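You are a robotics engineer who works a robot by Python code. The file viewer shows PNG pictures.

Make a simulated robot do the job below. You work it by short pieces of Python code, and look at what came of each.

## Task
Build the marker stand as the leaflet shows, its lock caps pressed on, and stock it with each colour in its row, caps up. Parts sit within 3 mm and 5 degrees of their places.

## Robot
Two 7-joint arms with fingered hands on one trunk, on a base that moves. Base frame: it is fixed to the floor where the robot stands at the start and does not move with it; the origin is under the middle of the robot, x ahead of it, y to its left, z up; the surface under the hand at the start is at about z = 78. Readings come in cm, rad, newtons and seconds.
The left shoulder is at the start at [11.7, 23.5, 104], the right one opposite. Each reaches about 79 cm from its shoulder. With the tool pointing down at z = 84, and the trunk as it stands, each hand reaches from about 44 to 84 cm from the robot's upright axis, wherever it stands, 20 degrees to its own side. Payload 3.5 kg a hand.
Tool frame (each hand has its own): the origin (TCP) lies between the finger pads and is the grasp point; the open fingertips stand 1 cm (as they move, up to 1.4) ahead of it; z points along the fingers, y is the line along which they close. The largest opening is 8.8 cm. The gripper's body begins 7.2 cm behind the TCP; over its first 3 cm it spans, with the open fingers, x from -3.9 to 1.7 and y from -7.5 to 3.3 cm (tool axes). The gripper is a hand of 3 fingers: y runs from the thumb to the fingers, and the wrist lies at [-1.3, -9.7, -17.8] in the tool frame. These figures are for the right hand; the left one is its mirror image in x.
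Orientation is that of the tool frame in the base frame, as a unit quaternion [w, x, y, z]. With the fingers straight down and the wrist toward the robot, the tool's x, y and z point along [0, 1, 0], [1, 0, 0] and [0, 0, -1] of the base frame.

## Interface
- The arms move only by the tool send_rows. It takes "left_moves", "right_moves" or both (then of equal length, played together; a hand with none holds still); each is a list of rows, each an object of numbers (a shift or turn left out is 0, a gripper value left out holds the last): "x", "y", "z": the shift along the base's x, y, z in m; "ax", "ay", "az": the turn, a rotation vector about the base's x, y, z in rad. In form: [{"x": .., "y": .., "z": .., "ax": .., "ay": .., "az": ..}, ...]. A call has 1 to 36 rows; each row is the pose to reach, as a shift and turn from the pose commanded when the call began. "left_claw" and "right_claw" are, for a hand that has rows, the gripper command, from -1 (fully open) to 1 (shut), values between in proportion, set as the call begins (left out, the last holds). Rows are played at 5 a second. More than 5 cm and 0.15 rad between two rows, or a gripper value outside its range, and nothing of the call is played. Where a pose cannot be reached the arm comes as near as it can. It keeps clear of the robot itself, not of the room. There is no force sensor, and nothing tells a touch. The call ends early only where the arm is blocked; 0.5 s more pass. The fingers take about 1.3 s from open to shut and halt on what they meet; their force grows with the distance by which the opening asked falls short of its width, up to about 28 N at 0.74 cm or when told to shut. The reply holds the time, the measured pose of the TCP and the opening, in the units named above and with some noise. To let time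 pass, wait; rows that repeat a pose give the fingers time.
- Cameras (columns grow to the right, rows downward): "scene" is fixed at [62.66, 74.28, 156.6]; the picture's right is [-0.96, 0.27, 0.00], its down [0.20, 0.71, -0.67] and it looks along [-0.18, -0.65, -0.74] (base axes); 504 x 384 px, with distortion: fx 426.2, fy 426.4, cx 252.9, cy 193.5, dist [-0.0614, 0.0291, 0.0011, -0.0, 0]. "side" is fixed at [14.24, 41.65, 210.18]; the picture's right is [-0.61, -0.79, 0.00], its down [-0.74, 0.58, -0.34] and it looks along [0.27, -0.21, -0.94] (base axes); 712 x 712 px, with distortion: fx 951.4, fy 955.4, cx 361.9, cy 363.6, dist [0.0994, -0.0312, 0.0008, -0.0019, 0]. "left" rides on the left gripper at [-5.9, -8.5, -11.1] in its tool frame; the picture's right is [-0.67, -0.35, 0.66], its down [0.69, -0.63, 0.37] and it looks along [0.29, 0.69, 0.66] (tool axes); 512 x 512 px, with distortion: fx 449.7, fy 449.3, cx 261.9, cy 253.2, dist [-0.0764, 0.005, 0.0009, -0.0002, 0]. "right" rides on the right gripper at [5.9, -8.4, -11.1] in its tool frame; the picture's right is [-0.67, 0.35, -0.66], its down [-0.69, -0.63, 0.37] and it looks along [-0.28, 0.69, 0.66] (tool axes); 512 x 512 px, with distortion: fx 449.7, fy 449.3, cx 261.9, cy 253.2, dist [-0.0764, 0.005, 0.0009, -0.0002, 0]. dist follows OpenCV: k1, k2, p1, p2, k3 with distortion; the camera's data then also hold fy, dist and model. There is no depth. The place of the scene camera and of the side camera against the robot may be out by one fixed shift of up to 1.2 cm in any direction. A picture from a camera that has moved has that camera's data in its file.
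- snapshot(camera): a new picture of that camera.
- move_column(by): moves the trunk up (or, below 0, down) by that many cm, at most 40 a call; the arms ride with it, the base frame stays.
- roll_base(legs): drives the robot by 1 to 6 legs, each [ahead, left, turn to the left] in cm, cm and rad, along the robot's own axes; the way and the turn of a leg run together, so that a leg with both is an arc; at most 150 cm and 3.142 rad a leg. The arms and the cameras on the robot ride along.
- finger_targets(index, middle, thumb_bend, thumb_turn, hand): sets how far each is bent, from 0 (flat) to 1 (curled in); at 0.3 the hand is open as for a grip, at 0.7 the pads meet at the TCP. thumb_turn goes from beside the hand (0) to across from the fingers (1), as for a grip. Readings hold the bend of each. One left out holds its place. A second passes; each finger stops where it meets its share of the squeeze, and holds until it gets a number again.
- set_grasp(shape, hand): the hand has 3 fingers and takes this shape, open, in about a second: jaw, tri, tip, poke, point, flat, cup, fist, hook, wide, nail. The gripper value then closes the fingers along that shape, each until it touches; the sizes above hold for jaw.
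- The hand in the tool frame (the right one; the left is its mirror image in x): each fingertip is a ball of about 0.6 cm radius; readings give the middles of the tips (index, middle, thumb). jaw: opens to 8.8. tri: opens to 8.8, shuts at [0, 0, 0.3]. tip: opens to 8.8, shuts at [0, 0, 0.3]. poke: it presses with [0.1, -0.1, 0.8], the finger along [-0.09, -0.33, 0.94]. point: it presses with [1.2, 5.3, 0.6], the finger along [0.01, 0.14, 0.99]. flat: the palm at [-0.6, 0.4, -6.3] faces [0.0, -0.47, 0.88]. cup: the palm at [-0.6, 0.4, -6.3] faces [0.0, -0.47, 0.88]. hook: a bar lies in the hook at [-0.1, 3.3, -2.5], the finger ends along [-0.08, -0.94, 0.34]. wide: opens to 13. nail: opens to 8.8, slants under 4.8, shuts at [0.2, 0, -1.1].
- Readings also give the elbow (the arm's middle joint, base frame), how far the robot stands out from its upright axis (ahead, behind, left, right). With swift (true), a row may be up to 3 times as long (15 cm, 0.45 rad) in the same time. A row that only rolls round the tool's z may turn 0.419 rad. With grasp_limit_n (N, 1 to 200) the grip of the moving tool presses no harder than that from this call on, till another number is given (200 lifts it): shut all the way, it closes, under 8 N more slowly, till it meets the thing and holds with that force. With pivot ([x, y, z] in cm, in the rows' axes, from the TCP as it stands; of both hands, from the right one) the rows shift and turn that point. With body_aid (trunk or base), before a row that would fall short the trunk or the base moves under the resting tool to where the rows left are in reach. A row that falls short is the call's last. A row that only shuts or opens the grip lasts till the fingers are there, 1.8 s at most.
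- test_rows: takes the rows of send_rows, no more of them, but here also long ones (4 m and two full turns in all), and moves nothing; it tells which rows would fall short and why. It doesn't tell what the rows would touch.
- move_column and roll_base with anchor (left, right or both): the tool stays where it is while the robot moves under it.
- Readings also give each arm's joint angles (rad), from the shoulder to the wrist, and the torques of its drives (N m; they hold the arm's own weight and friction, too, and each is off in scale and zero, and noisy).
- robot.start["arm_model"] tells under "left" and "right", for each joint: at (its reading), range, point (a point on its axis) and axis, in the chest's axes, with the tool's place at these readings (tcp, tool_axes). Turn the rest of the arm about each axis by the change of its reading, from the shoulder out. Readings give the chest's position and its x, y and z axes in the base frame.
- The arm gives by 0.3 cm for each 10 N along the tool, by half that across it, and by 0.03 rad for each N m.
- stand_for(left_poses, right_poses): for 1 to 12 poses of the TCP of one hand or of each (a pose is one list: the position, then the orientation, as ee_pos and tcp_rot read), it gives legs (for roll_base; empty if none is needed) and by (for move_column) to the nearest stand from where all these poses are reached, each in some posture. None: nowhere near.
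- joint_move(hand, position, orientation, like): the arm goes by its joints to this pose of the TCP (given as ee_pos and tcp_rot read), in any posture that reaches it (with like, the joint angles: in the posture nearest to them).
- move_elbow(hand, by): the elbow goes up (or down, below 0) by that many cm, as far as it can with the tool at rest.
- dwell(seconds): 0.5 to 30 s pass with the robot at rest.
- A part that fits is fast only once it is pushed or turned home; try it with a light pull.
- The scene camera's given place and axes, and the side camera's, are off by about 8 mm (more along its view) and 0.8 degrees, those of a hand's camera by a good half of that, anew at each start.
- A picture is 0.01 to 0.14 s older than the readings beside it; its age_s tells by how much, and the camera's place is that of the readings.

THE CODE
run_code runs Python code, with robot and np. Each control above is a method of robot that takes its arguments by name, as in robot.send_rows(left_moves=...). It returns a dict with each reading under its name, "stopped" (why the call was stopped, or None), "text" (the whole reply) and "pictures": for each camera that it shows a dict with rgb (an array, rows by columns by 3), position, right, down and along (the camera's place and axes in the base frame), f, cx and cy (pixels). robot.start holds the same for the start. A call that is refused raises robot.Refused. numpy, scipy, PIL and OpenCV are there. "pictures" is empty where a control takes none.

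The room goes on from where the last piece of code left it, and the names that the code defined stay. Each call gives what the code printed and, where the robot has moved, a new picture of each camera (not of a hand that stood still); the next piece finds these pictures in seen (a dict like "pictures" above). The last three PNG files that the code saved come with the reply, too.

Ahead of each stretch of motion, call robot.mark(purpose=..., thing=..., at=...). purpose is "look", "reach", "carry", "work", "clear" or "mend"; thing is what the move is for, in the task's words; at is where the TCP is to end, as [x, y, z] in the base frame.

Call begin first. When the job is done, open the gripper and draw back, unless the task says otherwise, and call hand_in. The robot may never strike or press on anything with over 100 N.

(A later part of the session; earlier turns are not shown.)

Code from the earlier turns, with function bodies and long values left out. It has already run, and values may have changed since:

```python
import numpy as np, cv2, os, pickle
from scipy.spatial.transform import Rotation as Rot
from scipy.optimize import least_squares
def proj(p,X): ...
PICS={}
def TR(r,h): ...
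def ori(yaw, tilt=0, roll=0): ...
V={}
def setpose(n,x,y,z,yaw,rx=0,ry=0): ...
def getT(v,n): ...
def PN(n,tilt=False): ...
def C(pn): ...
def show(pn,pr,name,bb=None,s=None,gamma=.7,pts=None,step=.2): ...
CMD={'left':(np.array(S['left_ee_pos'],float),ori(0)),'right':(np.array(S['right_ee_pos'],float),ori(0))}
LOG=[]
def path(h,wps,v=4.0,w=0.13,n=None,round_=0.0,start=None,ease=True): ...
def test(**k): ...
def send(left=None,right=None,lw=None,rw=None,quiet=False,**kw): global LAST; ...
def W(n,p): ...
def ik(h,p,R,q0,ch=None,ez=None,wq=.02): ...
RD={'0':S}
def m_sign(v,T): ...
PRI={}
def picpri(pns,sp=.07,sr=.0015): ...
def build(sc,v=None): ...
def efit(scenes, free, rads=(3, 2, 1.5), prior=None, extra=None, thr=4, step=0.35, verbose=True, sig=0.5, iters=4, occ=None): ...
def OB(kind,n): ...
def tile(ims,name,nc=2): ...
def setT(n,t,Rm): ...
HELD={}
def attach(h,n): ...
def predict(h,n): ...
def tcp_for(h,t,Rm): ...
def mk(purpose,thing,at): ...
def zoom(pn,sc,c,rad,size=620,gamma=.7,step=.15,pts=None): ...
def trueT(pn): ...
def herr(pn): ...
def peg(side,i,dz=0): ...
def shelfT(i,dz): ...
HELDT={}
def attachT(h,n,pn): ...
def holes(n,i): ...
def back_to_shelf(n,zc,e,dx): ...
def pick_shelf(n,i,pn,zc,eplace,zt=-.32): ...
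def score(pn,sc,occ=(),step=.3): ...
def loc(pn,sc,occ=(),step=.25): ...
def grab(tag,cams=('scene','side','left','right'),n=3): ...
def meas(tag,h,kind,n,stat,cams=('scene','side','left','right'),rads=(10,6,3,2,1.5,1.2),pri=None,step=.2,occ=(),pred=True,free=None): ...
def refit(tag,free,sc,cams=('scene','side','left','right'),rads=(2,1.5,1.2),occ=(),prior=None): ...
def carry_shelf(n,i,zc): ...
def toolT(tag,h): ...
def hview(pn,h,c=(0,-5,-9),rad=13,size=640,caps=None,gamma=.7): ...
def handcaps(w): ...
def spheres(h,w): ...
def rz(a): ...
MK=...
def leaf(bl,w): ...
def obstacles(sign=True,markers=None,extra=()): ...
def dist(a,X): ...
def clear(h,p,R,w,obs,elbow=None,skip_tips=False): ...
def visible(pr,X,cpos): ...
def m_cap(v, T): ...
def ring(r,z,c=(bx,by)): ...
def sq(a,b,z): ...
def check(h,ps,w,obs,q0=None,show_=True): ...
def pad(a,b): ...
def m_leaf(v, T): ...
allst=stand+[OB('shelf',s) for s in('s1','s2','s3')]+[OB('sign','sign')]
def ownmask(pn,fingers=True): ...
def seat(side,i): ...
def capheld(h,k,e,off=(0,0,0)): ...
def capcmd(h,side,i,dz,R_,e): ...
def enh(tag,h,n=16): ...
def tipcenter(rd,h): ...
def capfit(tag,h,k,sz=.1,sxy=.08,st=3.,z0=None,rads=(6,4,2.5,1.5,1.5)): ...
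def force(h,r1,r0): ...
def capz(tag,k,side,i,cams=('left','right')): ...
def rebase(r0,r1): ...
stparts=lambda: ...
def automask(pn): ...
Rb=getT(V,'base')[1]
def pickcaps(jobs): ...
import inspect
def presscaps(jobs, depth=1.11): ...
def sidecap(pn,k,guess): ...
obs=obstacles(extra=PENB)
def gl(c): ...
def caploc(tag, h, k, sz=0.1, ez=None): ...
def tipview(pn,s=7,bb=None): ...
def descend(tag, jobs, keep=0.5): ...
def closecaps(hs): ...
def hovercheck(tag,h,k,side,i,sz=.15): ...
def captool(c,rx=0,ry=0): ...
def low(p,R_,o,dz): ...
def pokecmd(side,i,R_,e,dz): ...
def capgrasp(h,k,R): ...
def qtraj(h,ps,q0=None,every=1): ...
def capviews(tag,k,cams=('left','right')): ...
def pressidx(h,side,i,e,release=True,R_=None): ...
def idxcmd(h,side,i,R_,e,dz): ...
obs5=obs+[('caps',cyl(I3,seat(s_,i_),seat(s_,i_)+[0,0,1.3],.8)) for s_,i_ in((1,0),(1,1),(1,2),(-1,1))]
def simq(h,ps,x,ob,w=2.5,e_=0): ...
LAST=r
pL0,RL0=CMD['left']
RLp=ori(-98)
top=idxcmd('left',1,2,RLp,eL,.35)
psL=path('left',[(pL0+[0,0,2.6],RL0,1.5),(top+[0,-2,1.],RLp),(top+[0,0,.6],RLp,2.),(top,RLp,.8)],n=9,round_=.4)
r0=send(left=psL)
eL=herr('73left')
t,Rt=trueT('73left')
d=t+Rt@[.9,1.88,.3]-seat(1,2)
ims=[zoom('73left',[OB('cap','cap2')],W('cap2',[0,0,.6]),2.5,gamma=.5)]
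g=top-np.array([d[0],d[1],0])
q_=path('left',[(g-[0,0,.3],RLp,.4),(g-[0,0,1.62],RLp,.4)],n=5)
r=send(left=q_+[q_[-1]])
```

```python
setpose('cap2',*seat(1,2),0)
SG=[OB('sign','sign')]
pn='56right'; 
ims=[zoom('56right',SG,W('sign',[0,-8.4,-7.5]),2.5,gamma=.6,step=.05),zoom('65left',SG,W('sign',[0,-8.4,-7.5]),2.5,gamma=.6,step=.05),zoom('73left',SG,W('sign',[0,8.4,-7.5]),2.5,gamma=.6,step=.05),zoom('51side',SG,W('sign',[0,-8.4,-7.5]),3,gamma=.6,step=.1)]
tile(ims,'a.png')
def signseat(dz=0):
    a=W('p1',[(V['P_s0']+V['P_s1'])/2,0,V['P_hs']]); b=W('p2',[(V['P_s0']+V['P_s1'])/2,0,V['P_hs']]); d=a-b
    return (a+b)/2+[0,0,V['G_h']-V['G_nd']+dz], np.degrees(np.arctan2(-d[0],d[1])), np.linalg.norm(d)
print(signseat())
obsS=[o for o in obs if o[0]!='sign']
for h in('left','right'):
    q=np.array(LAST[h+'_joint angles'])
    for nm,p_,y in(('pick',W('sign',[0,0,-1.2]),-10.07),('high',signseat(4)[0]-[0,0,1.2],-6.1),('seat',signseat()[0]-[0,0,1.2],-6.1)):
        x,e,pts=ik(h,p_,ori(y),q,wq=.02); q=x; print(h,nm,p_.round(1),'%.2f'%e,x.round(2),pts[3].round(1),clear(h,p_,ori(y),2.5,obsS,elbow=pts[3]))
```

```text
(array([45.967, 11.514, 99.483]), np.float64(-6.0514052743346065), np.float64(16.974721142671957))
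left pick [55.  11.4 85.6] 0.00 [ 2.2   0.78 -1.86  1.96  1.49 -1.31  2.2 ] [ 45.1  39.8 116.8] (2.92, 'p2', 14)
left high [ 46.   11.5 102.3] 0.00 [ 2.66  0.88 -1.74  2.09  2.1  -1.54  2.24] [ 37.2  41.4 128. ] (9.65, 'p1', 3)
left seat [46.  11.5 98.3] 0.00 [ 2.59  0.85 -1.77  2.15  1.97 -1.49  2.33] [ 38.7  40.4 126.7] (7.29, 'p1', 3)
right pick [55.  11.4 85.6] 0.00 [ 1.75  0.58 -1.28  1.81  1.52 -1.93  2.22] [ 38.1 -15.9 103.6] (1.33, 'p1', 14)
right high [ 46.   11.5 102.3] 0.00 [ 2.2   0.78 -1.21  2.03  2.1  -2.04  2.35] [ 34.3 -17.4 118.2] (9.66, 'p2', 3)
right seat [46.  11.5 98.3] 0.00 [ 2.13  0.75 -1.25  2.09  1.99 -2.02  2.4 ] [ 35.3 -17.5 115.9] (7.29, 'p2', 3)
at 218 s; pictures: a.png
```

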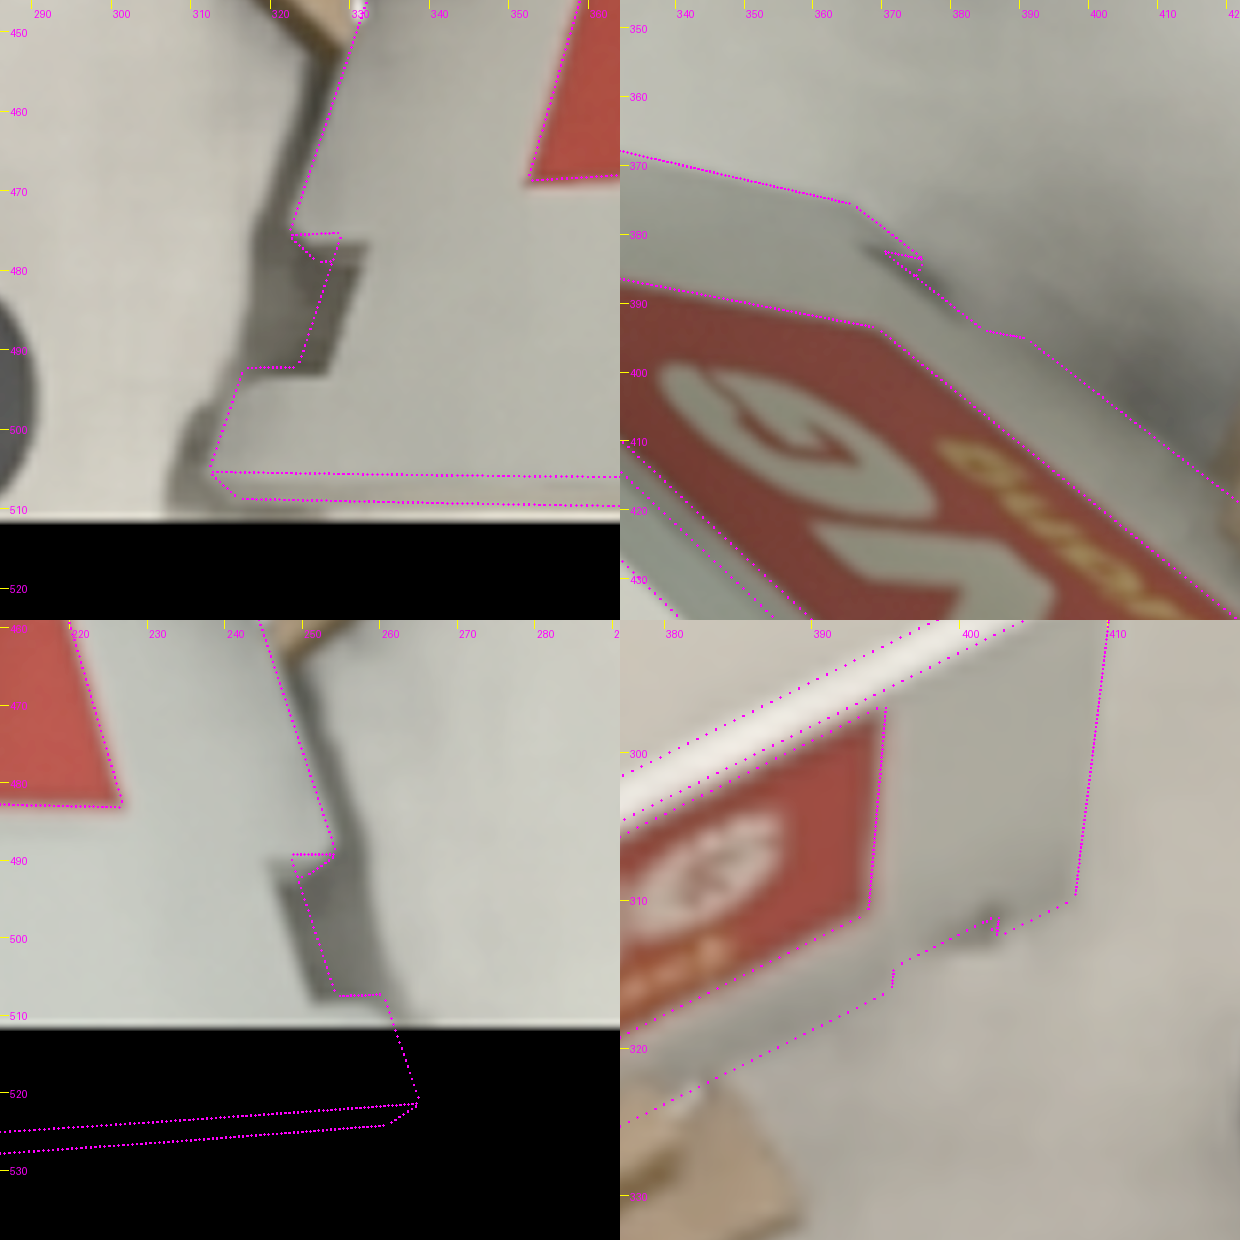

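```python
V['G_n0'],V['G_n1'],V['G_nd']=7.87,9.07,.9
for pn in('56right','73left','65left'): ownmask(pn)
efit({'56right':SG,'73left':SG,'65left':SG},['G_n0','G_n1','G_nd','G_h'],rads=(2,1.5),step=.08,prior={'G_n0':.1,'G_n1':.1,'G_nd':.1,'G_h':.05})
print(signseat())
for r_ in LOG[:45]:
    for h in('left','right'):
        if r_[h+'_grip_width']<1.2: print(r_['time'],h,r_[h+'_grip_width'],r_[h+'_fingertips'])
q=np.array(LAST['right_joint angles'])
for y in(35,60,84,100,125):
    for nm,p_ in(('m21',MK['m21']-[0,0,1.5]),('m02',MK['m02']-[0,0,1.5]),('m22',MK['m22']+[0,0,3]),('m00hi',MK['m00']+[0,0,11])):
        x,e,pts=ik('right',p_,ori(y),q,wq=.02); print(y,nm,'%.2f'%e,x.round(2),pts[3].round(1))
```

```text
G_n0 7.838±0.007; G_n1 9.087±0.010; G_nd 0.990±0.010; G_h 7.935±0.006
{'56right': (459, 0.22), '73left': (394, 0.12), '65left': (522, 0.21)}
(array([45.967, 11.514, 99.135]), np.float64(-6.0514052743346065), np.float64(16.974721142671957))
10.5 right 0.66 [[0.42, 0.98, 0.26], [-0.97, 1.05, 0.34], [-0.02, -0.69, 0.28]]
14.3 right 0.52 [[0.6, 0.89, 0.31], [-0.7, 0.83, 0.36], [0.29, -0.82, 0.2]]
15.9 right 0.47 [[0.6, 0.89, 0.31], [-0.9, 0.81, 0.21], [0.36, -0.76, 0.13]]
16.8 right 0.55 [[0.6, 0.89, 0.31], [-0.9, 0.94, 0.26], [0.24, -0.91, 0.34]]
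17.8 right 0.58 [[0.6, 0.89, 0.31], [-0.9, 0.94, 0.26], [0.11, -0.86, 0.37]]
19.3 right 0.61 [[0.6, 0.89, 0.31], [-0.9, 0.94, 0.26], [0.11, -0.86, 0.37]]
19.9 right 0.6 [[0.6, 0.89, 0.31], [-0.9, 0.94, 0.26], [0.03, -0.91, 0.2]]
26.7 right 0.7 [[0.51, 0.74, 0.36], [-1.0, 0.73, 0.38], [0.03, -1.37, 0.31]]
29.2 right 0.66 [[0.62, 0.84, 0.27], [-0.86, 0.7, 0.31], [0.16, -1.03, 0.23]]
30.5 right 0.65 [[0.62, 0.84, 0.27], [-0.86, 0.7, 0.31], [0.16, -1.03, 0.23]]
32.1 right 0.43 [[0.49, 0.76, 0.26], [-0.99, 0.75, 0.31], [0.01, -0.99, 0.2]]
86.4 left 1.08 [[-0.51, 0.9, 0.34], [0.89, 1.15, 0.24], [-0.04, -1.05, 0.23]]
89.9 left 1.09 [[-0.45, 0.85, 0.22], [0.98, 1.07, 0.26], [-0.04, -1.05, 0.23]]
91.8 left 1.1 [[-0.45, 0.85, 0.22], [0.98, 1.07, 0.26], [-0.04, -1.05, 0.23]]
35 m21 0.00 [ 1.31  1.46 -0.84  2.17  1.82 -1.18  0.62] [ 19.3 -35.8 105.5]
35 m02 0.00 [ 1.39  1.37 -0.93  1.81  1.97 -1.18  0.3 ] [ 21.9 -34.7 105.1]
35 m22 0.00 [ 1.37  1.61 -0.83  2.11  2.06 -1.19  0.44] [ 15.9 -36.4 108.8]
35 m00hi 0.00 [ 1.8   1.23 -1.02  1.72  2.12 -1.45  0.59] [ 27.2 -30.6 111. ]
60 m21 0.00 [ 1.34  1.42 -0.89  2.    2.2  -1.21 -0.03] [ 20.4 -35.4 105.3]
60 m02 0.00 [ 1.41  1.29 -0.92  1.61  2.34 -1.36 -0.26] [ 23.9 -33.7 104.2]
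60 m22 0.00 [ 1.37  1.53 -0.84  1.94  2.41 -1.32 -0.13] [ 17.8 -36.  107.7]
60 m00hi 0.00 [ 1.78  1.16 -0.99  1.53  2.43 -1.56  0.06] [ 28.7 -29.6 110.1]
84 m21 0.00 [ 1.37  1.31 -0.88  1.83  2.51 -1.48 -0.43] [ 23.2 -34.1 104. ]
84 m02 0.00 [ 1.46  1.16 -0.92  1.38  2.61 -1.72 -0.58] [ 27.1 -31.6 103.3]
84 m22 0.00 [ 1.41  1.41 -0.84  1.76  2.68 -1.63 -0.45] [ 21.2 -34.9 106.3]
84 m00hi 0.00 [ 1.8   1.04 -0.98  1.3   2.72 -1.85 -0.28] [ 31.3 -27.1 109.7]
100 m21 0.00 [ 1.42  1.23 -0.9   1.71  2.67 -1.72 -0.6 ] [ 25.4 -32.8 103.4]
100 m02 0.00 [ 1.51  1.07 -0.94  1.24  2.77 -1.98 -0.72] [ 29.4 -29.7 103.3]
100 m22 0.00 [ 1.47  1.32 -0.87  1.65  2.84 -1.87 -0.59] [ 23.7 -33.8 105.8]
100 m00hi 0.00 [ 1.71  0.84 -0.67  1.13  2.84 -2.35 -0.2 ] [ 34.5 -23.6 106.3]
125 m21 0.74 [ 1.41  1.06 -0.82  1.59  2.84 -2.15 -0.68] [ 28.7 -30.1 101.1]
125 m02 1.93 [ 1.48  0.92 -0.77  1.15  2.84 -2.43 -0.75] [ 31.9 -26.9 100.9]
125 m22 3.32 [ 1.45  1.22 -0.81  1.66  2.84 -2.1  -0.73] [ 25.9 -32.5 104.2]
125 m00hi 4.55 [ 1.7   0.81 -0.69  1.17  2.84 -2.42 -0.46] [ 35.  -22.9 105.9]
at 218 s; pictures: none, as the robot has not moved
```

```python
def campix(h,p_,R_,X):
    s=1 if h=='right' else -1; c=np.array([5.9*s,-8.4,-11.1]); rt=np.array([-.67,.35*s,-.66*s]); dn=np.array([-.69*s,-.63,.37]); al=np.array([-.28*s,.69,.66])
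    v=R_.inv().apply(np.array(X)-p_)-c; return np.round([262+450*(v@rt)/(v@al),253+450*(v@dn)/(v@al),v@al])
sl=[W(p_,[6.71,0,14.9]) for p_ in('p2','p1')]; print(sl)
for y in(60,72,84):
    for p_ in([47.2,-9.35,94],[47.2,-9.35,97],[47.2,-9.35,100],[49.5,-9.35,96]):
        print(y,p_,[campix('right',np.array(p_),ori(y),X) for X in sl],(np.array(p_)+ori(y).apply([5.9,-8.4,-11.1])).round(1))
pL0,RL0=CMD['left']; Rs=ori(V['sign.yaw']); eL=np.array([.2,-.42,.2])
gS=W('sign',[0,0,-2.0])-Rs.apply([.15,0,0])
wl=[(pL0+[-.3,0,3],RL0,2.),(np.array([43,21.5,98.]),ori(-85),3.),(np.array([51,15,97.5]),ori(-35)),(gS+[0,0,7.5]-eL,Rs),(gS+[0,0,3.6]-eL,Rs,2.)]
psL=path('left',wl,n=17,round_=.7); print([clear('left',p+eL,R,2.7,obs) for p,R in psL]); qtraj('left',psL,every=2); test(left=psL);
print([campix('left',signseat(3)[0]-[0,0,2],ori(-6),X) for X in sl])
```

```text
[array([45.07 ,  3.074, 94.58 ]), array([46.86 , 19.957, 94.585])]
60 [47.2, -9.35, 94] [array([213.,  38.,  19.]), array([ 242., -131.,   28.])] [ 37.9 -13.7 105.1]
60 [47.2, -9.35, 97] [array([175.,  82.,  21.]), array([213., -88.,  30.])] [ 37.9 -13.7 108.1]
60 [47.2, -9.35, 100] [array([143., 119.,  23.]), array([188., -51.,  32.])] [ 37.9 -13.7 111.1]
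60 [49.5, -9.35, 96] [array([140.,  40.,  19.]), array([ 192., -130.,   28.])] [ 40.2 -13.7 107.1]
72 [47.2, -9.35, 94] [array([260.,  68.,  20.]), array([311., -57.,  31.])] [ 39.  -15.5 105.1]
72 [47.2, -9.35, 97] [array([221., 107.,  22.]), array([281., -23.,  33.])] [ 39.  -15.5 108.1]
72 [47.2, -9.35, 100] [array([188., 139.,  24.]), array([255.,   7.,  35.])] [ 39.  -15.5 111.1]
72 [49.5, -9.35, 96] [array([194.,  63.,  21.]), array([267., -59.,  31.])] [ 41.3 -15.5 107.1]
84 [47.2, -9.35, 94] [array([301., 102.,  22.]), array([368.,  11.,  34.])] [ 40.5 -17.1 105.1]
84 [47.2, -9.35, 97] [array([261., 135.,  24.]), array([337.,  39.,  36.])] [ 40.5 -17.1 108.1]
84 [47.2, -9.35, 100] [array([226., 164.,  26.]), array([309.,  63.,  37.])] [ 40.5 -17.1 111.1]
84 [49.5, -9.35, 96] [array([241.,  91.,  22.]), array([327.,   6.,  34.])] [ 42.8 -17.1 107.1]
[(0.88, 's3', 0), (1.9, 'p1', 3), (1.6, 'p1', 3), (2.43, 'p1', 3), (2.83, 'p1', 3), (2.61, 'p1', 6), (2.42, 'p1', 6), (2.4, 'p1', 6), (2.64, 'p1', 6), (3.26, 'p1', 6), (4.06, 'p1', 6), (4.84, 'p1', 7), (5.76, 'p1', 7), (5.38, 'sign', 0), (3.87, 'sign', 6), (2.2, 'sign', 6), (1.52, 'sign', 6)]
0 [42.3 22.7 91.2] 0.00 [ 2.17  1.48 -1.78  2.32  2.36 -0.8  -0.31] [ 36.8  58.7 116.5]
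2 [42.6 22.1 95.7] 0.00 [ 2.3   1.5  -1.77  2.31  2.4  -0.86 -0.12] [ 35.5  58.8 118.3]
4 [44.2 20.5 97.9] 0.00 [ 2.43  1.45 -1.82  2.3   2.24 -0.83  0.26] [ 35.4  57.4 120.4]
6 [46.5 18.6 97.8] 0.00 [ 2.51  1.35 -1.91  2.27  1.99 -0.79  0.68] [ 36.2  54.9 122.3]
8 [48.8 16.8 97.6] 0.00 [ 2.57  1.22 -1.98  2.22  1.81 -0.83  1.11] [ 37.   51.5 124.2]
10 [51.  14.9 97.1] 0.00 [ 2.61  1.07 -2.03  2.14  1.73 -0.9   1.48] [ 37.7  47.4 125.9]
12 [53.2 13.1 94.3] 0.00 [ 2.6   0.89 -2.09  2.06  1.67 -0.98  1.84] [ 39.   42.1 126.2]
14 [54.8 11.8 91. ] 0.00 [ 2.56  0.74 -2.13  1.97  1.65 -1.03  2.09] [ 40.1  37.7 125.2]
16 [54.8 11.7 88.2] 0.00 [ 2.5   0.71 -2.15  1.97  1.56 -1.01  2.17] [ 41.2  36.8 123.8]
every row is in reach
left fingertips at the last pose, as now bent (base frame): [[56.8, 10.7, 88.0], [56.6, 12.1, 88.3], [53.0, 11.8, 88.0]]
[array([536., 228.,  16.]), array([228., 486.,  21.])]
at 218 s; pictures: scene, side
```

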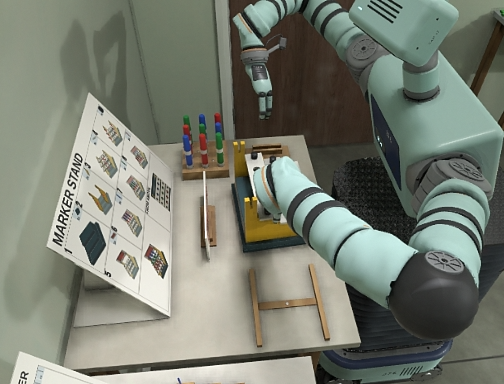

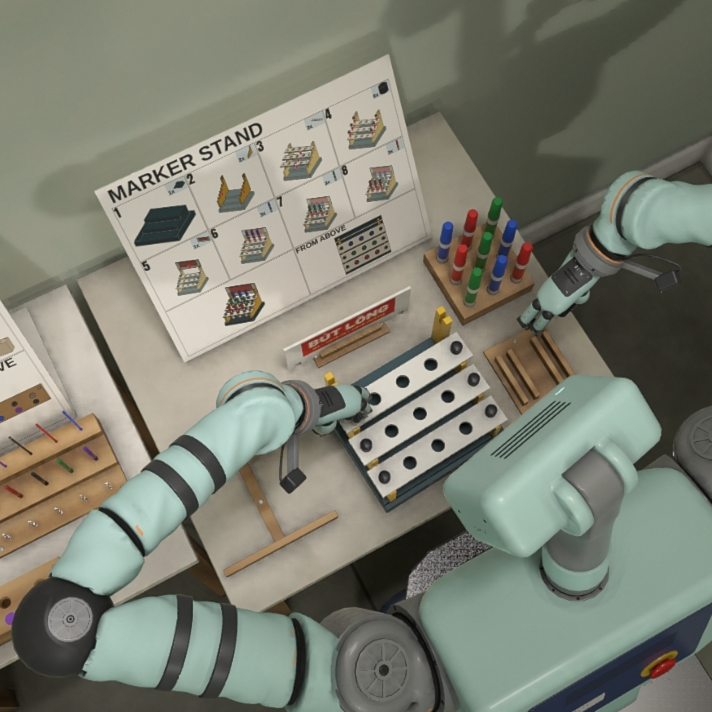

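```python
pR0,RR0=CMD['right']; wR=np.array([49.3,-9.3,97.2]); 
psR=path('right',[(np.array([41,-8,96.5]),ori(84)),(wR,ori(84))],n=8,round_=.8); psR=[CMD['right']]*4+psR+[psR[-1]]*5
check('right',psR,2.7,obs)
mk('reach','sign',gS)
r=send(left=psL,right=psR); grab('75')
loc('75left',allst+SG); eL=herr('75left'); loc('75right',allst+SG); herr('75right')
tile([show('75left',build(allst+SG),None,bb=[0,0,512,512],s=1.5,gamma=.6),show('75right',build(allst+SG),None,bb=[0,0,512,512],s=1.5,gamma=.6)],'a.png')
```

```text
right rows 17 min clearance (4.67, 'm20', 3, 9) ik err 0.00 margin 0.20 q [ 1.563  1.266 -0.878  1.677  2.66  -1.685 -0.312] elbow [ 25.49  -32.568 106.9  ]
left t=222.6 [55.01 11.54 88.39] err [ 0.202 -0.18   0.209] [-0.15  0.18 -0.07] w 2.67 tips [[-0.49, 1.83, 0.27], [0.89, 2.02, 0.38], [-0.02, -1.96, 0.34]] 
   q [2.498, 0.723, -2.108, 1.981, 1.573, -1.056, 2.173] tq [12.49, 3.2, 3.13, -3.14, -0.24, -0.16, 0.03] elb [41.58, 37.43, 123.5]
right t=222.6 [49.54 -9.36 97.2 ] err [ 0.24 -0.06  0.  ] [-0.12 -0.11 -0.19] w 2.75 tips [[0.49, 1.94, 0.26], [-0.89, 1.86, 0.34], [0.09, -2.0, 0.27]] 
   q [1.55, 1.278, -0.85, 1.696, 2.656, -1.688, -0.297] tq [11.54, 4.7, 5.97, -0.72, 0.26, 0.25, 0.1] elb [25.39, -32.47, 107.15]
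75left true [54.987 11.421 88.381] true-cmd [ 0.179 -0.299  0.2  ] [-0.112  0.023  0.016]
75right true [49.438 -9.297 97.231] true-cmd [0.138 0.003 0.031] [-0.079 -0.196 -0.343]
at 223 s; pictures: scene, right, left, side, a.png
```

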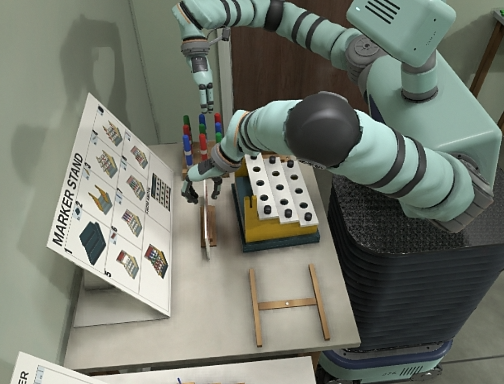

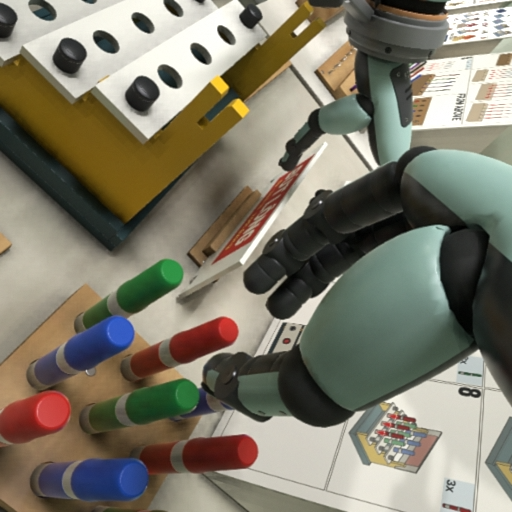

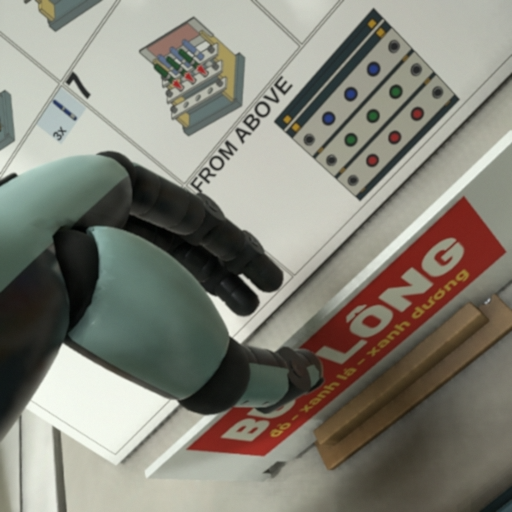

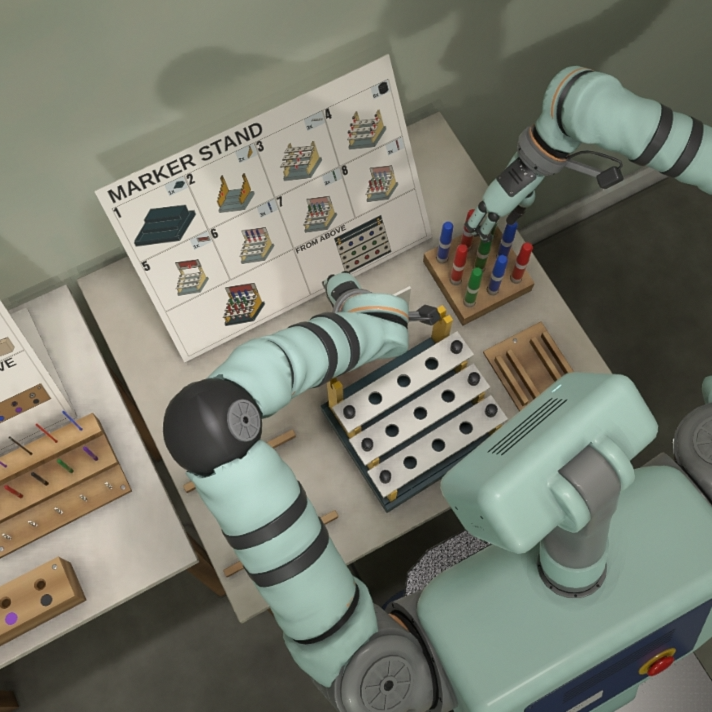

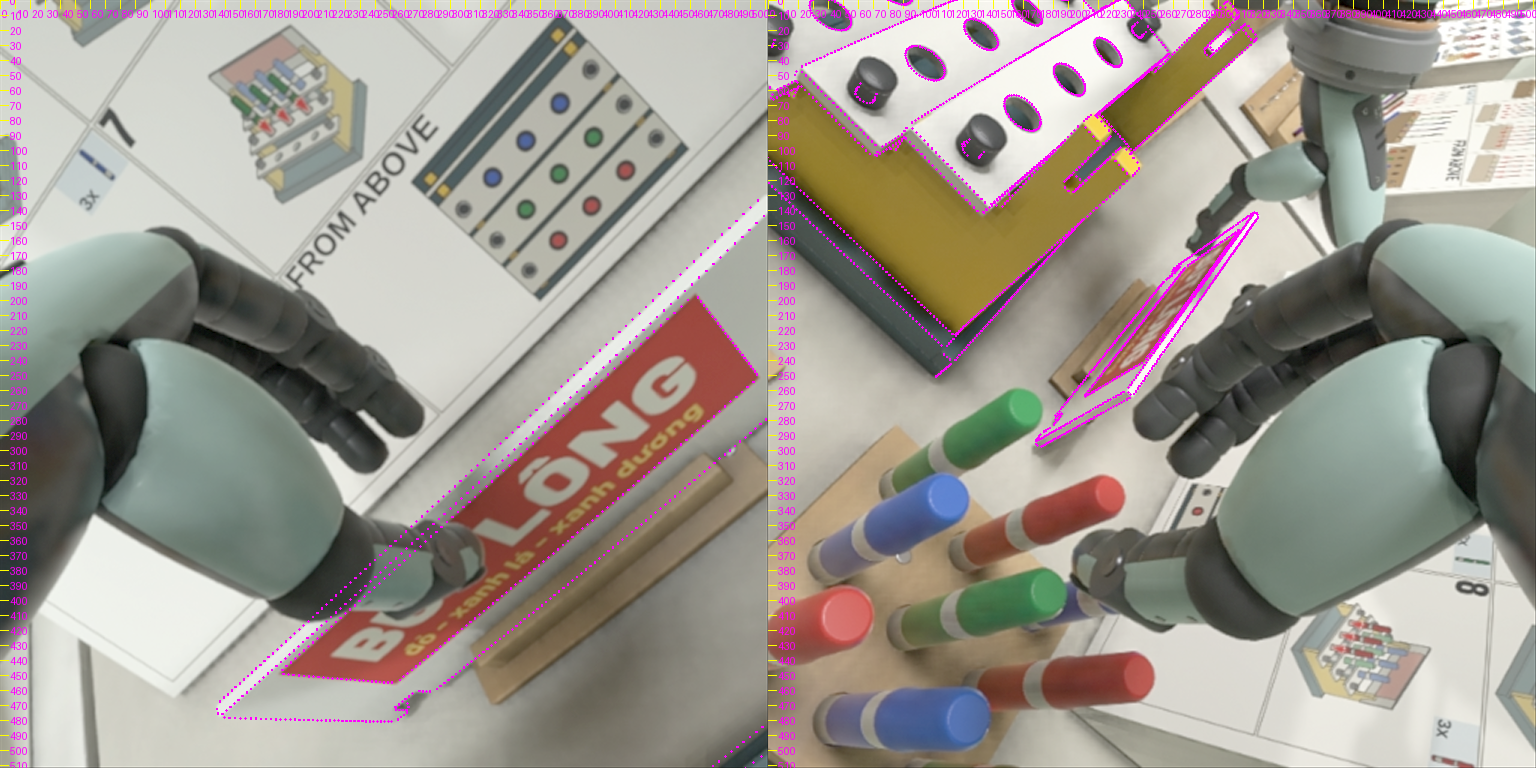

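```python
setT('sign_0',*getT(V,'sign')); print(gS)
g=gS-eL; r=send(left=path('left',[(g+[0,0,1.5],Rs,1.5),(g,Rs,1.)],n=4),quiet=True)
print(Rs.inv().apply(TR(r,'left')[0]-TR(RD['75'],'left')[0]+trueT('75left')[0]-gS))
r=send(left=[CMD['left']],lw=0,grasp_limit_n=10); grab('76')
loc('76right',allst)
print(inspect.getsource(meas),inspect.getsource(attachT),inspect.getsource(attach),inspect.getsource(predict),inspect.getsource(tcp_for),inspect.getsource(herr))
```

```text
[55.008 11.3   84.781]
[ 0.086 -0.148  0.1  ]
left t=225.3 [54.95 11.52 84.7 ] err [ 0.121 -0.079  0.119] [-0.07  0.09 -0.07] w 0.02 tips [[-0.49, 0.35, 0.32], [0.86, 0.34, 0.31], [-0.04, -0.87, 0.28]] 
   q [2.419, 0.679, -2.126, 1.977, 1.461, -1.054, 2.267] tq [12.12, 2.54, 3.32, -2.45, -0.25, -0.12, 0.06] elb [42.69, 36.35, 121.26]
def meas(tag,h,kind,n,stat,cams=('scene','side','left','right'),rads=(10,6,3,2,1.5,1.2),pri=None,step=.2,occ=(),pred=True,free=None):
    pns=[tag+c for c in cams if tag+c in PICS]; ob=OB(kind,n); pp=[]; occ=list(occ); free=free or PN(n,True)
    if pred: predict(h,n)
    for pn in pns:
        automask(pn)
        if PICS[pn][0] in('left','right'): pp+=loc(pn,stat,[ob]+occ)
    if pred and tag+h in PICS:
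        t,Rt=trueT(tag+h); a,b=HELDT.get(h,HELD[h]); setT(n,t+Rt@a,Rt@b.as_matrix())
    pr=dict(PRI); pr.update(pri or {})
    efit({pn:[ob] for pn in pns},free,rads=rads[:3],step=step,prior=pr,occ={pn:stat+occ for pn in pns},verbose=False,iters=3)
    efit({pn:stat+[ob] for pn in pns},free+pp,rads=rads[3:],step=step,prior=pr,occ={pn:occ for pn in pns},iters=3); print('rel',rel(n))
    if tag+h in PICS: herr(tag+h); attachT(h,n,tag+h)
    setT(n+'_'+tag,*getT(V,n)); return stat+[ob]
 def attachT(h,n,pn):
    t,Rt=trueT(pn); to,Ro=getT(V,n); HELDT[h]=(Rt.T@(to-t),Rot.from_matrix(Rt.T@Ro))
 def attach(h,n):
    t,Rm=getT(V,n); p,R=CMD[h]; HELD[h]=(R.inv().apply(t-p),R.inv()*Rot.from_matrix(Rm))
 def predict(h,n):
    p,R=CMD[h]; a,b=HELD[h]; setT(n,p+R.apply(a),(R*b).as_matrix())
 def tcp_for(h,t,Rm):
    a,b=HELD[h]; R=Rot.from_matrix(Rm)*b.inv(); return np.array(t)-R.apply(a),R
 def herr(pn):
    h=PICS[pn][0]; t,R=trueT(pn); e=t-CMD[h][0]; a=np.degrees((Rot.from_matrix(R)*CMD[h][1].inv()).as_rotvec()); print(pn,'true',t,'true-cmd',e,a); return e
at 225 s; pictures: scene, left, side
```

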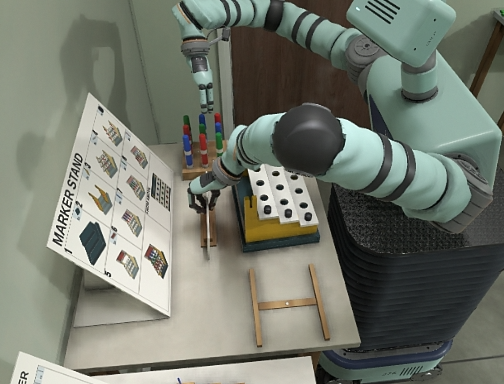

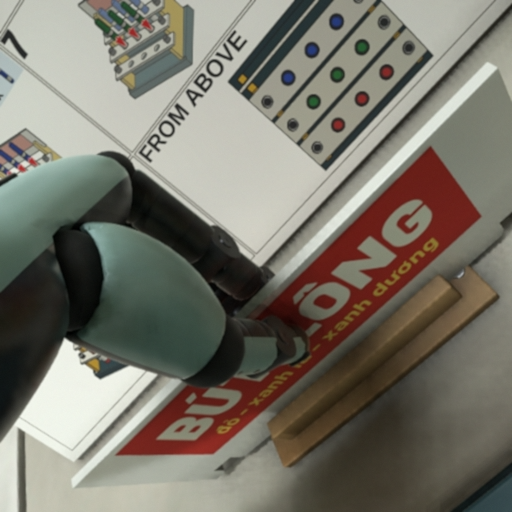

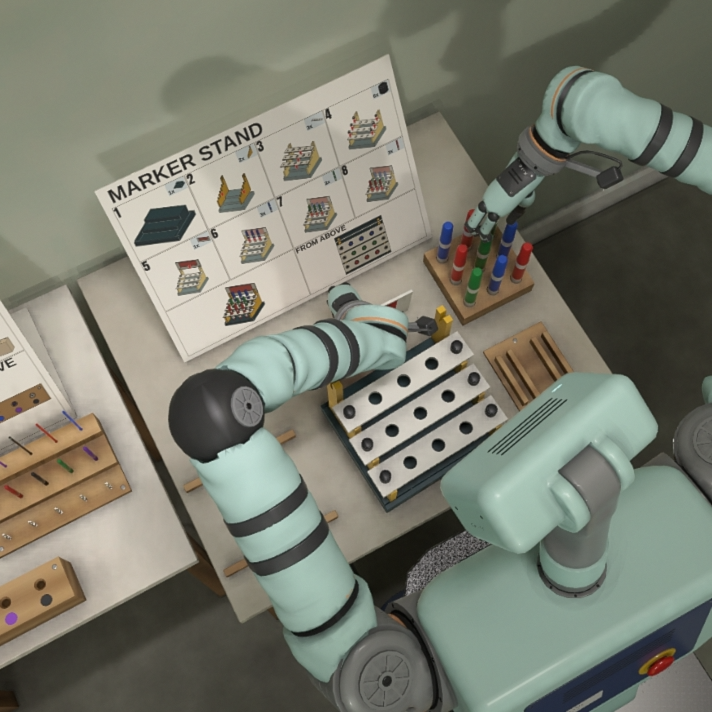

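```python
h='left'; pL0,RL0=CMD[h]; HELDT[h]=(np.array([.06,-.2,-2.1]),RL0.inv()*Rot.from_matrix(rz(V['sign.yaw'])))
def cmd_for(h,t,Rm,e,ea=(0,0,0)):
    a,b=HELDT[h]; Rt=Rot.from_matrix(Rm)*b.inv(); return np.array(t)-Rt.apply(a)-e, Rot.from_rotvec(-np.radians(ea))*Rt
S0,yS,_=signseat(); hS,RS=cmd_for(h,S0+[0,0,4.2],rz(yS),np.array([.2,-.35,.2]))
wl=[(pL0+[0,0,3],RL0,1.5),(pL0+[-1.5,0,10],RL0,3.5),(hS+[3.8,0,-.2],RS,3.5),(hS+[1,0,.3],RS,2.5),(hS,RS,1.2)]
psL=path('left',wl,n=13,round_=.7); qtraj('left',psL,every=2)
assert 'every row' in test(left=psL)['text']
mk('carry','sign',hS)
r=send(left=psL); grab('77'); attach(h,'sign'); HELD[h]=(HELDT[h][0]+RS.inv().apply([.2,-.35,.2]),HELDT[h][1])
sc=meas('77',h,'sign','sign',allst,pri={'sign.rx':8.,'sign.ry':8.,'sign.yaw':8.})
print(Rb.T@(W('sign',[0,0,0])-S0),yS)
tile([show('77'+c,build(sc),None,bb=[0,0,512,512],s=1.5,gamma=.6) for c in('left','right')]+[zoom('77'+c,sc,W('sign',[0,0,-4]),14,size=760) for c in('scene','side')],'a.png')
```

```text
0 [54.8 11.6 85.1] 0.00 [ 2.42  0.68 -2.13  1.97  1.46 -1.05  2.26] [ 42.9  36.3 121.4]
2 [54.8 11.6 87.3] 0.00 [ 2.47  0.71 -2.11  1.98  1.53 -1.06  2.2 ] [ 42.1  37.  122.7]
4 [54.1 11.6 91.1] 0.00 [ 2.55  0.76 -2.09  1.99  1.66 -1.08  2.12] [ 40.5  38.1 124.9]
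6 [52.7 11.6 95.6] 0.00 [ 2.65  0.8  -2.06  2.01  1.82 -1.14  2.05] [ 38.4  39.2 127.2]
8 [50.3 11.7 99.6] 0.00 [ 2.76  0.82 -2.03  2.02  1.98 -1.21  2.06] [ 35.9  39.7 129.5]
10 [ 47.5  11.8 101.2] 0.00 [ 2.84  0.82 -2.02  2.07  2.06 -1.25  2.1 ] [ 34.   39.9 130.9]
12 [ 46.   11.8 101. ] 0.00 [ 2.87  0.81 -2.01  2.11  2.07 -1.25  2.14] [ 33.3  39.7 131.4]
every row is in reach
left fingertips at the last pose, as now bent (base frame): [[46.4, 11.0, 100.9], [46.6, 12.4, 100.9], [45.2, 11.6, 100.9]]
left t=228.3 [ 46.1   11.39 101.26] err [ 0.141 -0.394  0.225] [0.03 0.49 0.05] w 0.07 tips [[-0.47, 0.42, 0.34], [0.86, 0.34, 0.31], [-0.14, -0.7, 0.19]] 
   q [2.705, 0.862, -1.806, 2.107, 2.079, -1.464, 2.236] tq [9.47, 1.77, 3.23, -4.49, -0.33, -0.16, 0.02] elb [36.37, 41.11, 128.86]
sign.x 45.973±0.006; sign.y 11.600±0.015; sign.z 103.411±0.013; sign.yaw -5.330±0.025; sign.rx -0.860±0.059; sign.ry 2.418±0.043
pic.77left [-0.138  0.139  0.042] [ 7.207  1.678 -0.275] sd [0.024 0.022 0.014]
pic.77right [ 0.078 -0.188 -0.265] [-4.419  1.124 -4.078] sd [0.016 0.014 0.012]
{'77scene': (2035, 0.25), '77side': (712, 0.19), '77left': (607, 0.36), '77right': (1222, 0.4)}
rel (array([ 6.657,  0.08 , 25.124]), array([ 0.923,  2.418, -0.86 ]))
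77left true [ 46.167  11.52  101.197] true-cmd [ 0.207 -0.264  0.162] [-0.296  0.285 -0.323]
[-0.003  0.086  4.276] -6.0514052743346065
at 228 s; pictures: scene, left, side, a.png
```

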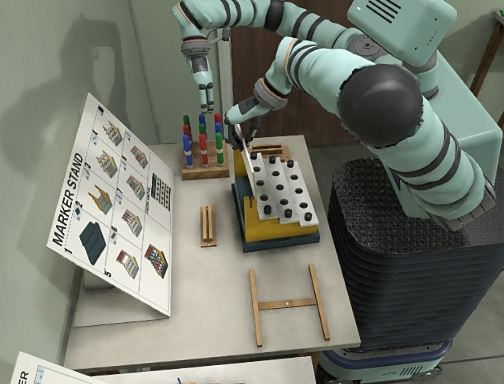

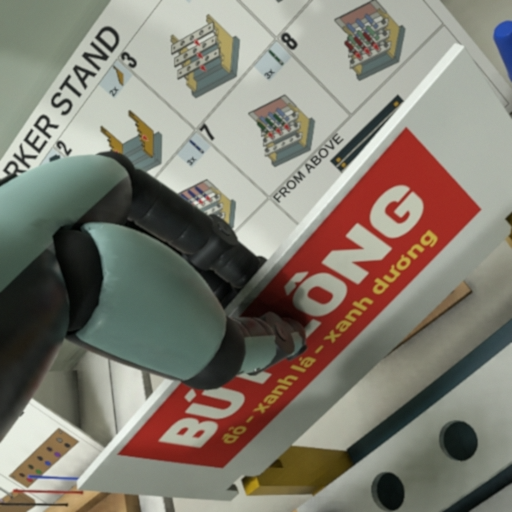

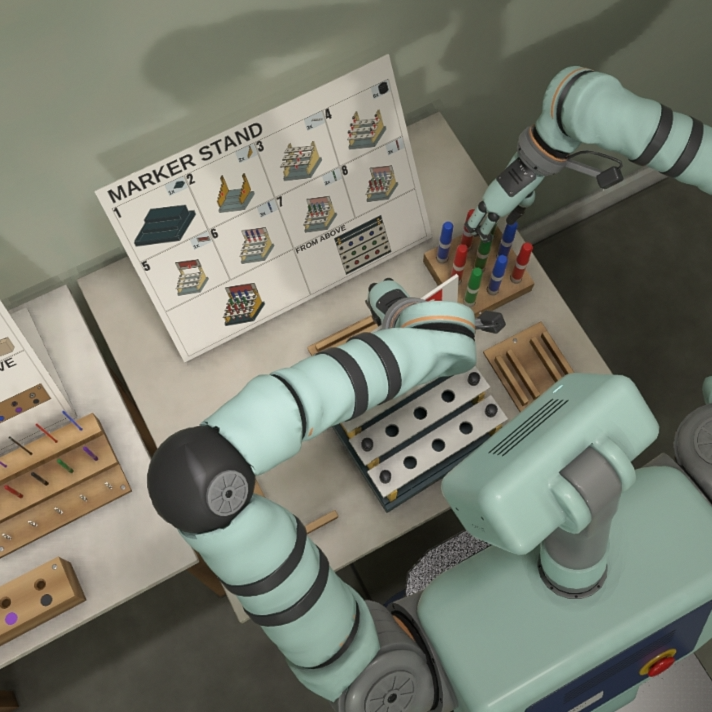

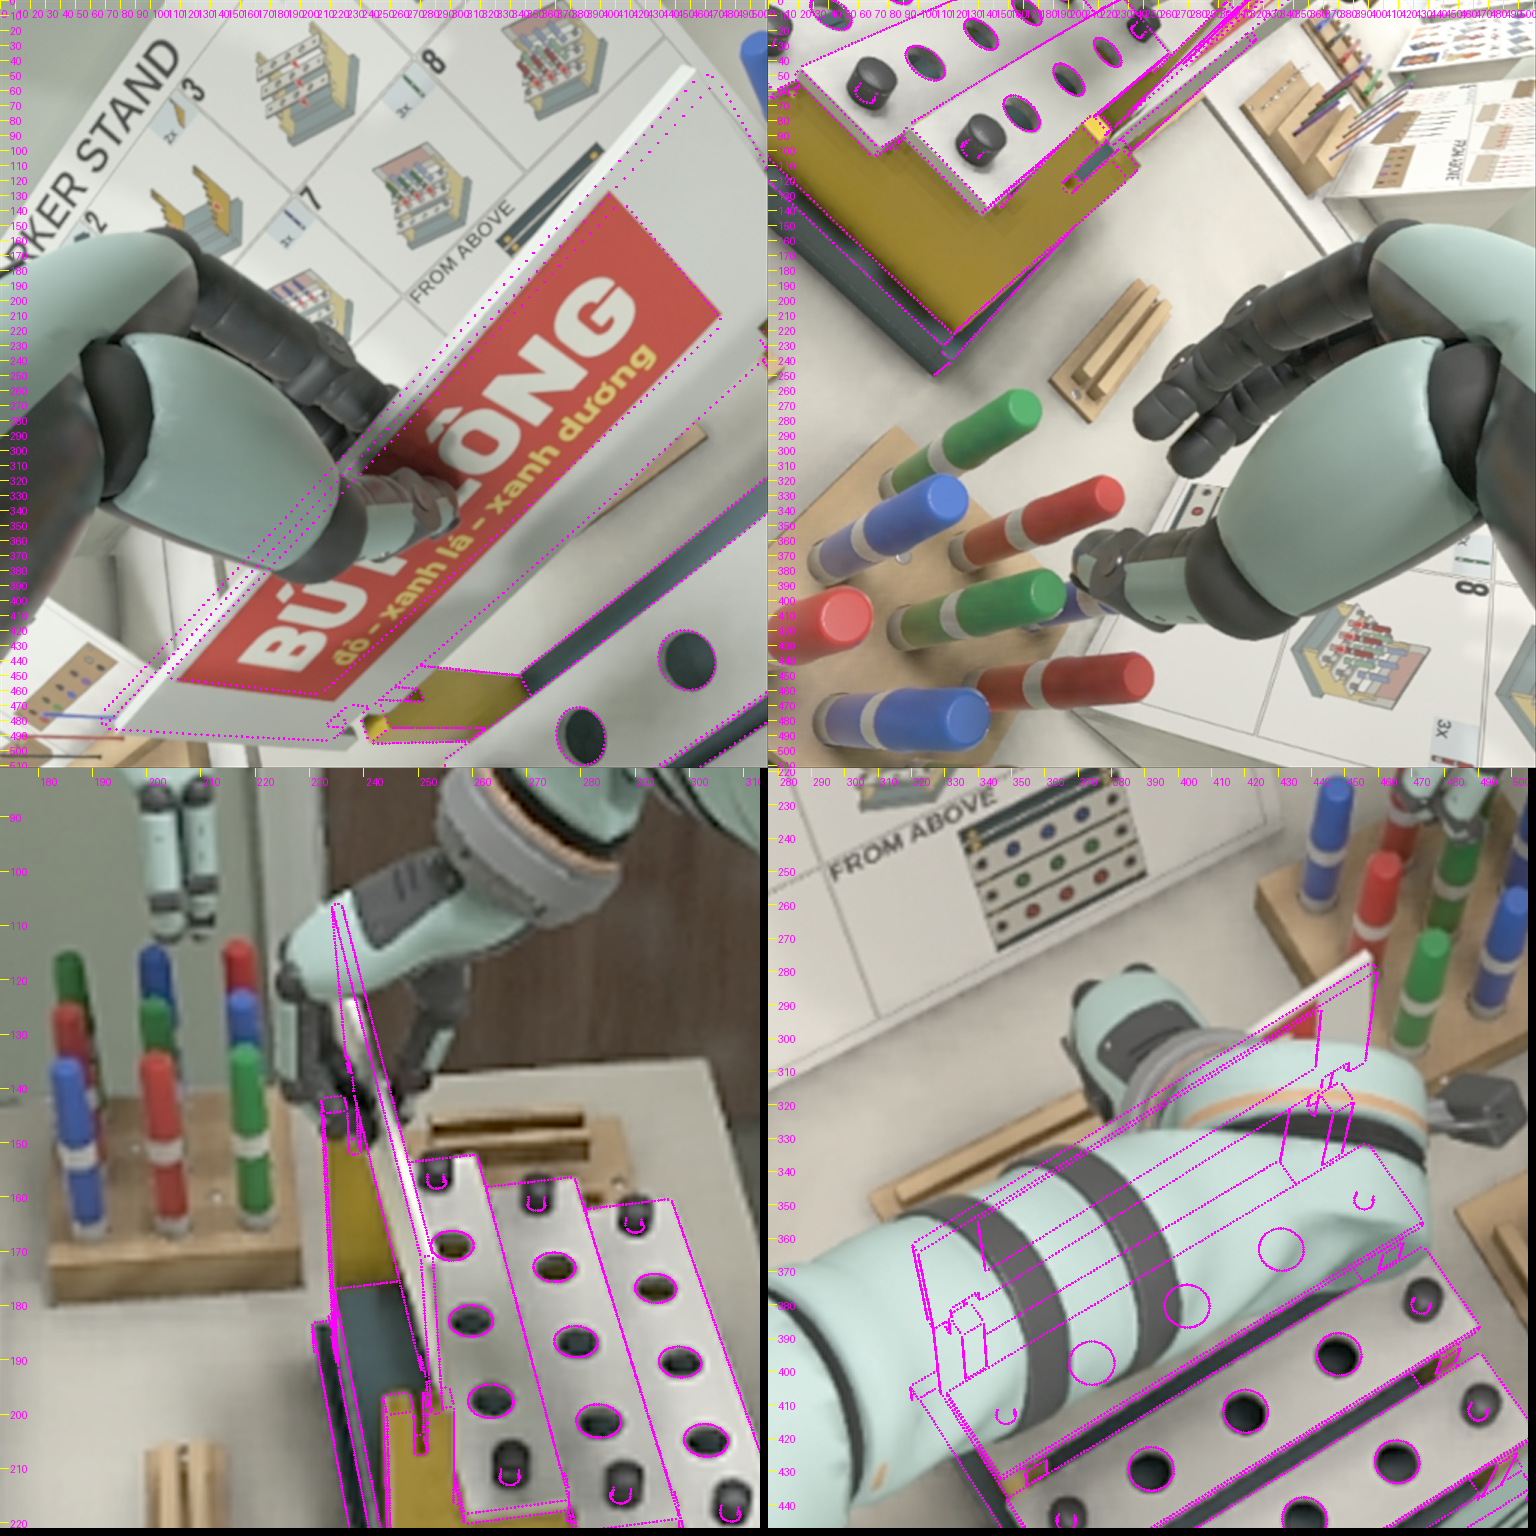

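```python
def signpts(pn,uv):
    a,z0,z1,t_=V['G_ra'],V['G_rz0'],V['G_rz1'],V['G_t']; P=np.array([[-t_,-a,z0],[-t_,-a,z1],[-t_,a,z0],[-t_,a,z1]]); ks=PN('sign',True); p=C(pn)
    def f(x):
        v={**V,**dict(zip(ks,x))}; t,Rm=getT(v,'sign'); return (proj(p,t+P@Rm.T)-np.array(uv)).ravel()
    s=least_squares(f,[V[k] for k in ks]); V.update(zip(ks,s.x)); print(dict(zip(ks,s.x.round(2))),s.fun.round(1))
loc('77left',allst,SG); signpts('77left',[(408,128),(478.7,210.7),(119.3,454),(223.3,466.7)])
def signfit(tag,rads=(3,2,1.5,1.2),cams=('left','right','scene','side')):
    pns=[tag+c for c in cams if tag+c in PICS]; pp=[]
    for pn in pns:
        automask(pn)
        if PICS[pn][0] in('left','right'): pp+=picpri([pn],.15,.003)
    efit({pn:SG for pn in pns},PN('sign',True),rads=rads[:2],step=.15,prior={**PRI,'sign.rx':8.,'sign.ry':8.,'sign.yaw':8.},occ={pn:allst for pn in pns},verbose=False,iters=3)
    efit({pn:allst+SG for pn in pns},PN('sign',True)+pp,rads=rads[1:],step=.15,prior={**PRI,'sign.rx':8.,'sign.ry':8.,'sign.yaw':8.},iters=3)
    attachT('left','sign',tag+'left'); setT('sign_'+tag,*getT(V,'sign'))
    for s_,p_ in((1,'p1'),(-1,'p2')): print(p_,'notch top - slot bottom',Rb.T@(W('sign',[0,s_*(V['G_n0']+V['G_n1'])/2,V['G_nd']-V['G_h']])-W(p_,[(V['P_s0']+V['P_s1'])/2,0,V['P_hs']])))
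    return herr(tag+'left')
eL=signfit('77'); sc=allst+SG
tile([show('77'+c,build(sc),None,bb=bb,s=s,gamma=.6) for c,bb,s in(('left',[0,0,512,512],1.5),('right',[170,0,370,200],3.8))]+[zoom('77'+c,sc,W('sign',[0,0,-4]),14,size=760) for c in('scene','side')],'a.png')
```

```text
{'sign.x': np.float64(46.25), 'sign.y': np.float64(11.5), 'sign.z': np.float64(103.0), 'sign.yaw': np.float64(-2.72), 'sign.rx': np.float64(-0.93), 'sign.ry': np.float64(4.38)} [-0.   0.6  0.2 -0.8  0.1 -0.3 -0.3  0.5]
sign.x 46.167±0.004; sign.y 11.355±0.010; sign.z 103.173±0.008; sign.yaw -2.927±0.020; sign.rx -0.893±0.038; sign.ry 4.557±0.024
pic.77left [ 0.235 -0.173  0.099] [ -4.853 -11.209   7.145] sd [0.015 0.016 0.008]
pic.77right [-0.088 -0.34  -0.303] [-8.492  6.145 -4.255] sd [0.014 0.013 0.011]
{'77left': (1531, 0.22), '77right': (1531, 0.43), '77scene': (2736, 0.21), '77side': (986, 0.16)}
p1 notch top - slot bottom [-0.799 -0.317  3.926]
p2 notch top - slot bottom [ 0.144 -0.236  4.194]
77left true [ 46.191  11.338 101.118] true-cmd [ 0.232 -0.446  0.083] [0.712 0.251 0.108]
at 228 s; pictures: a.png
```

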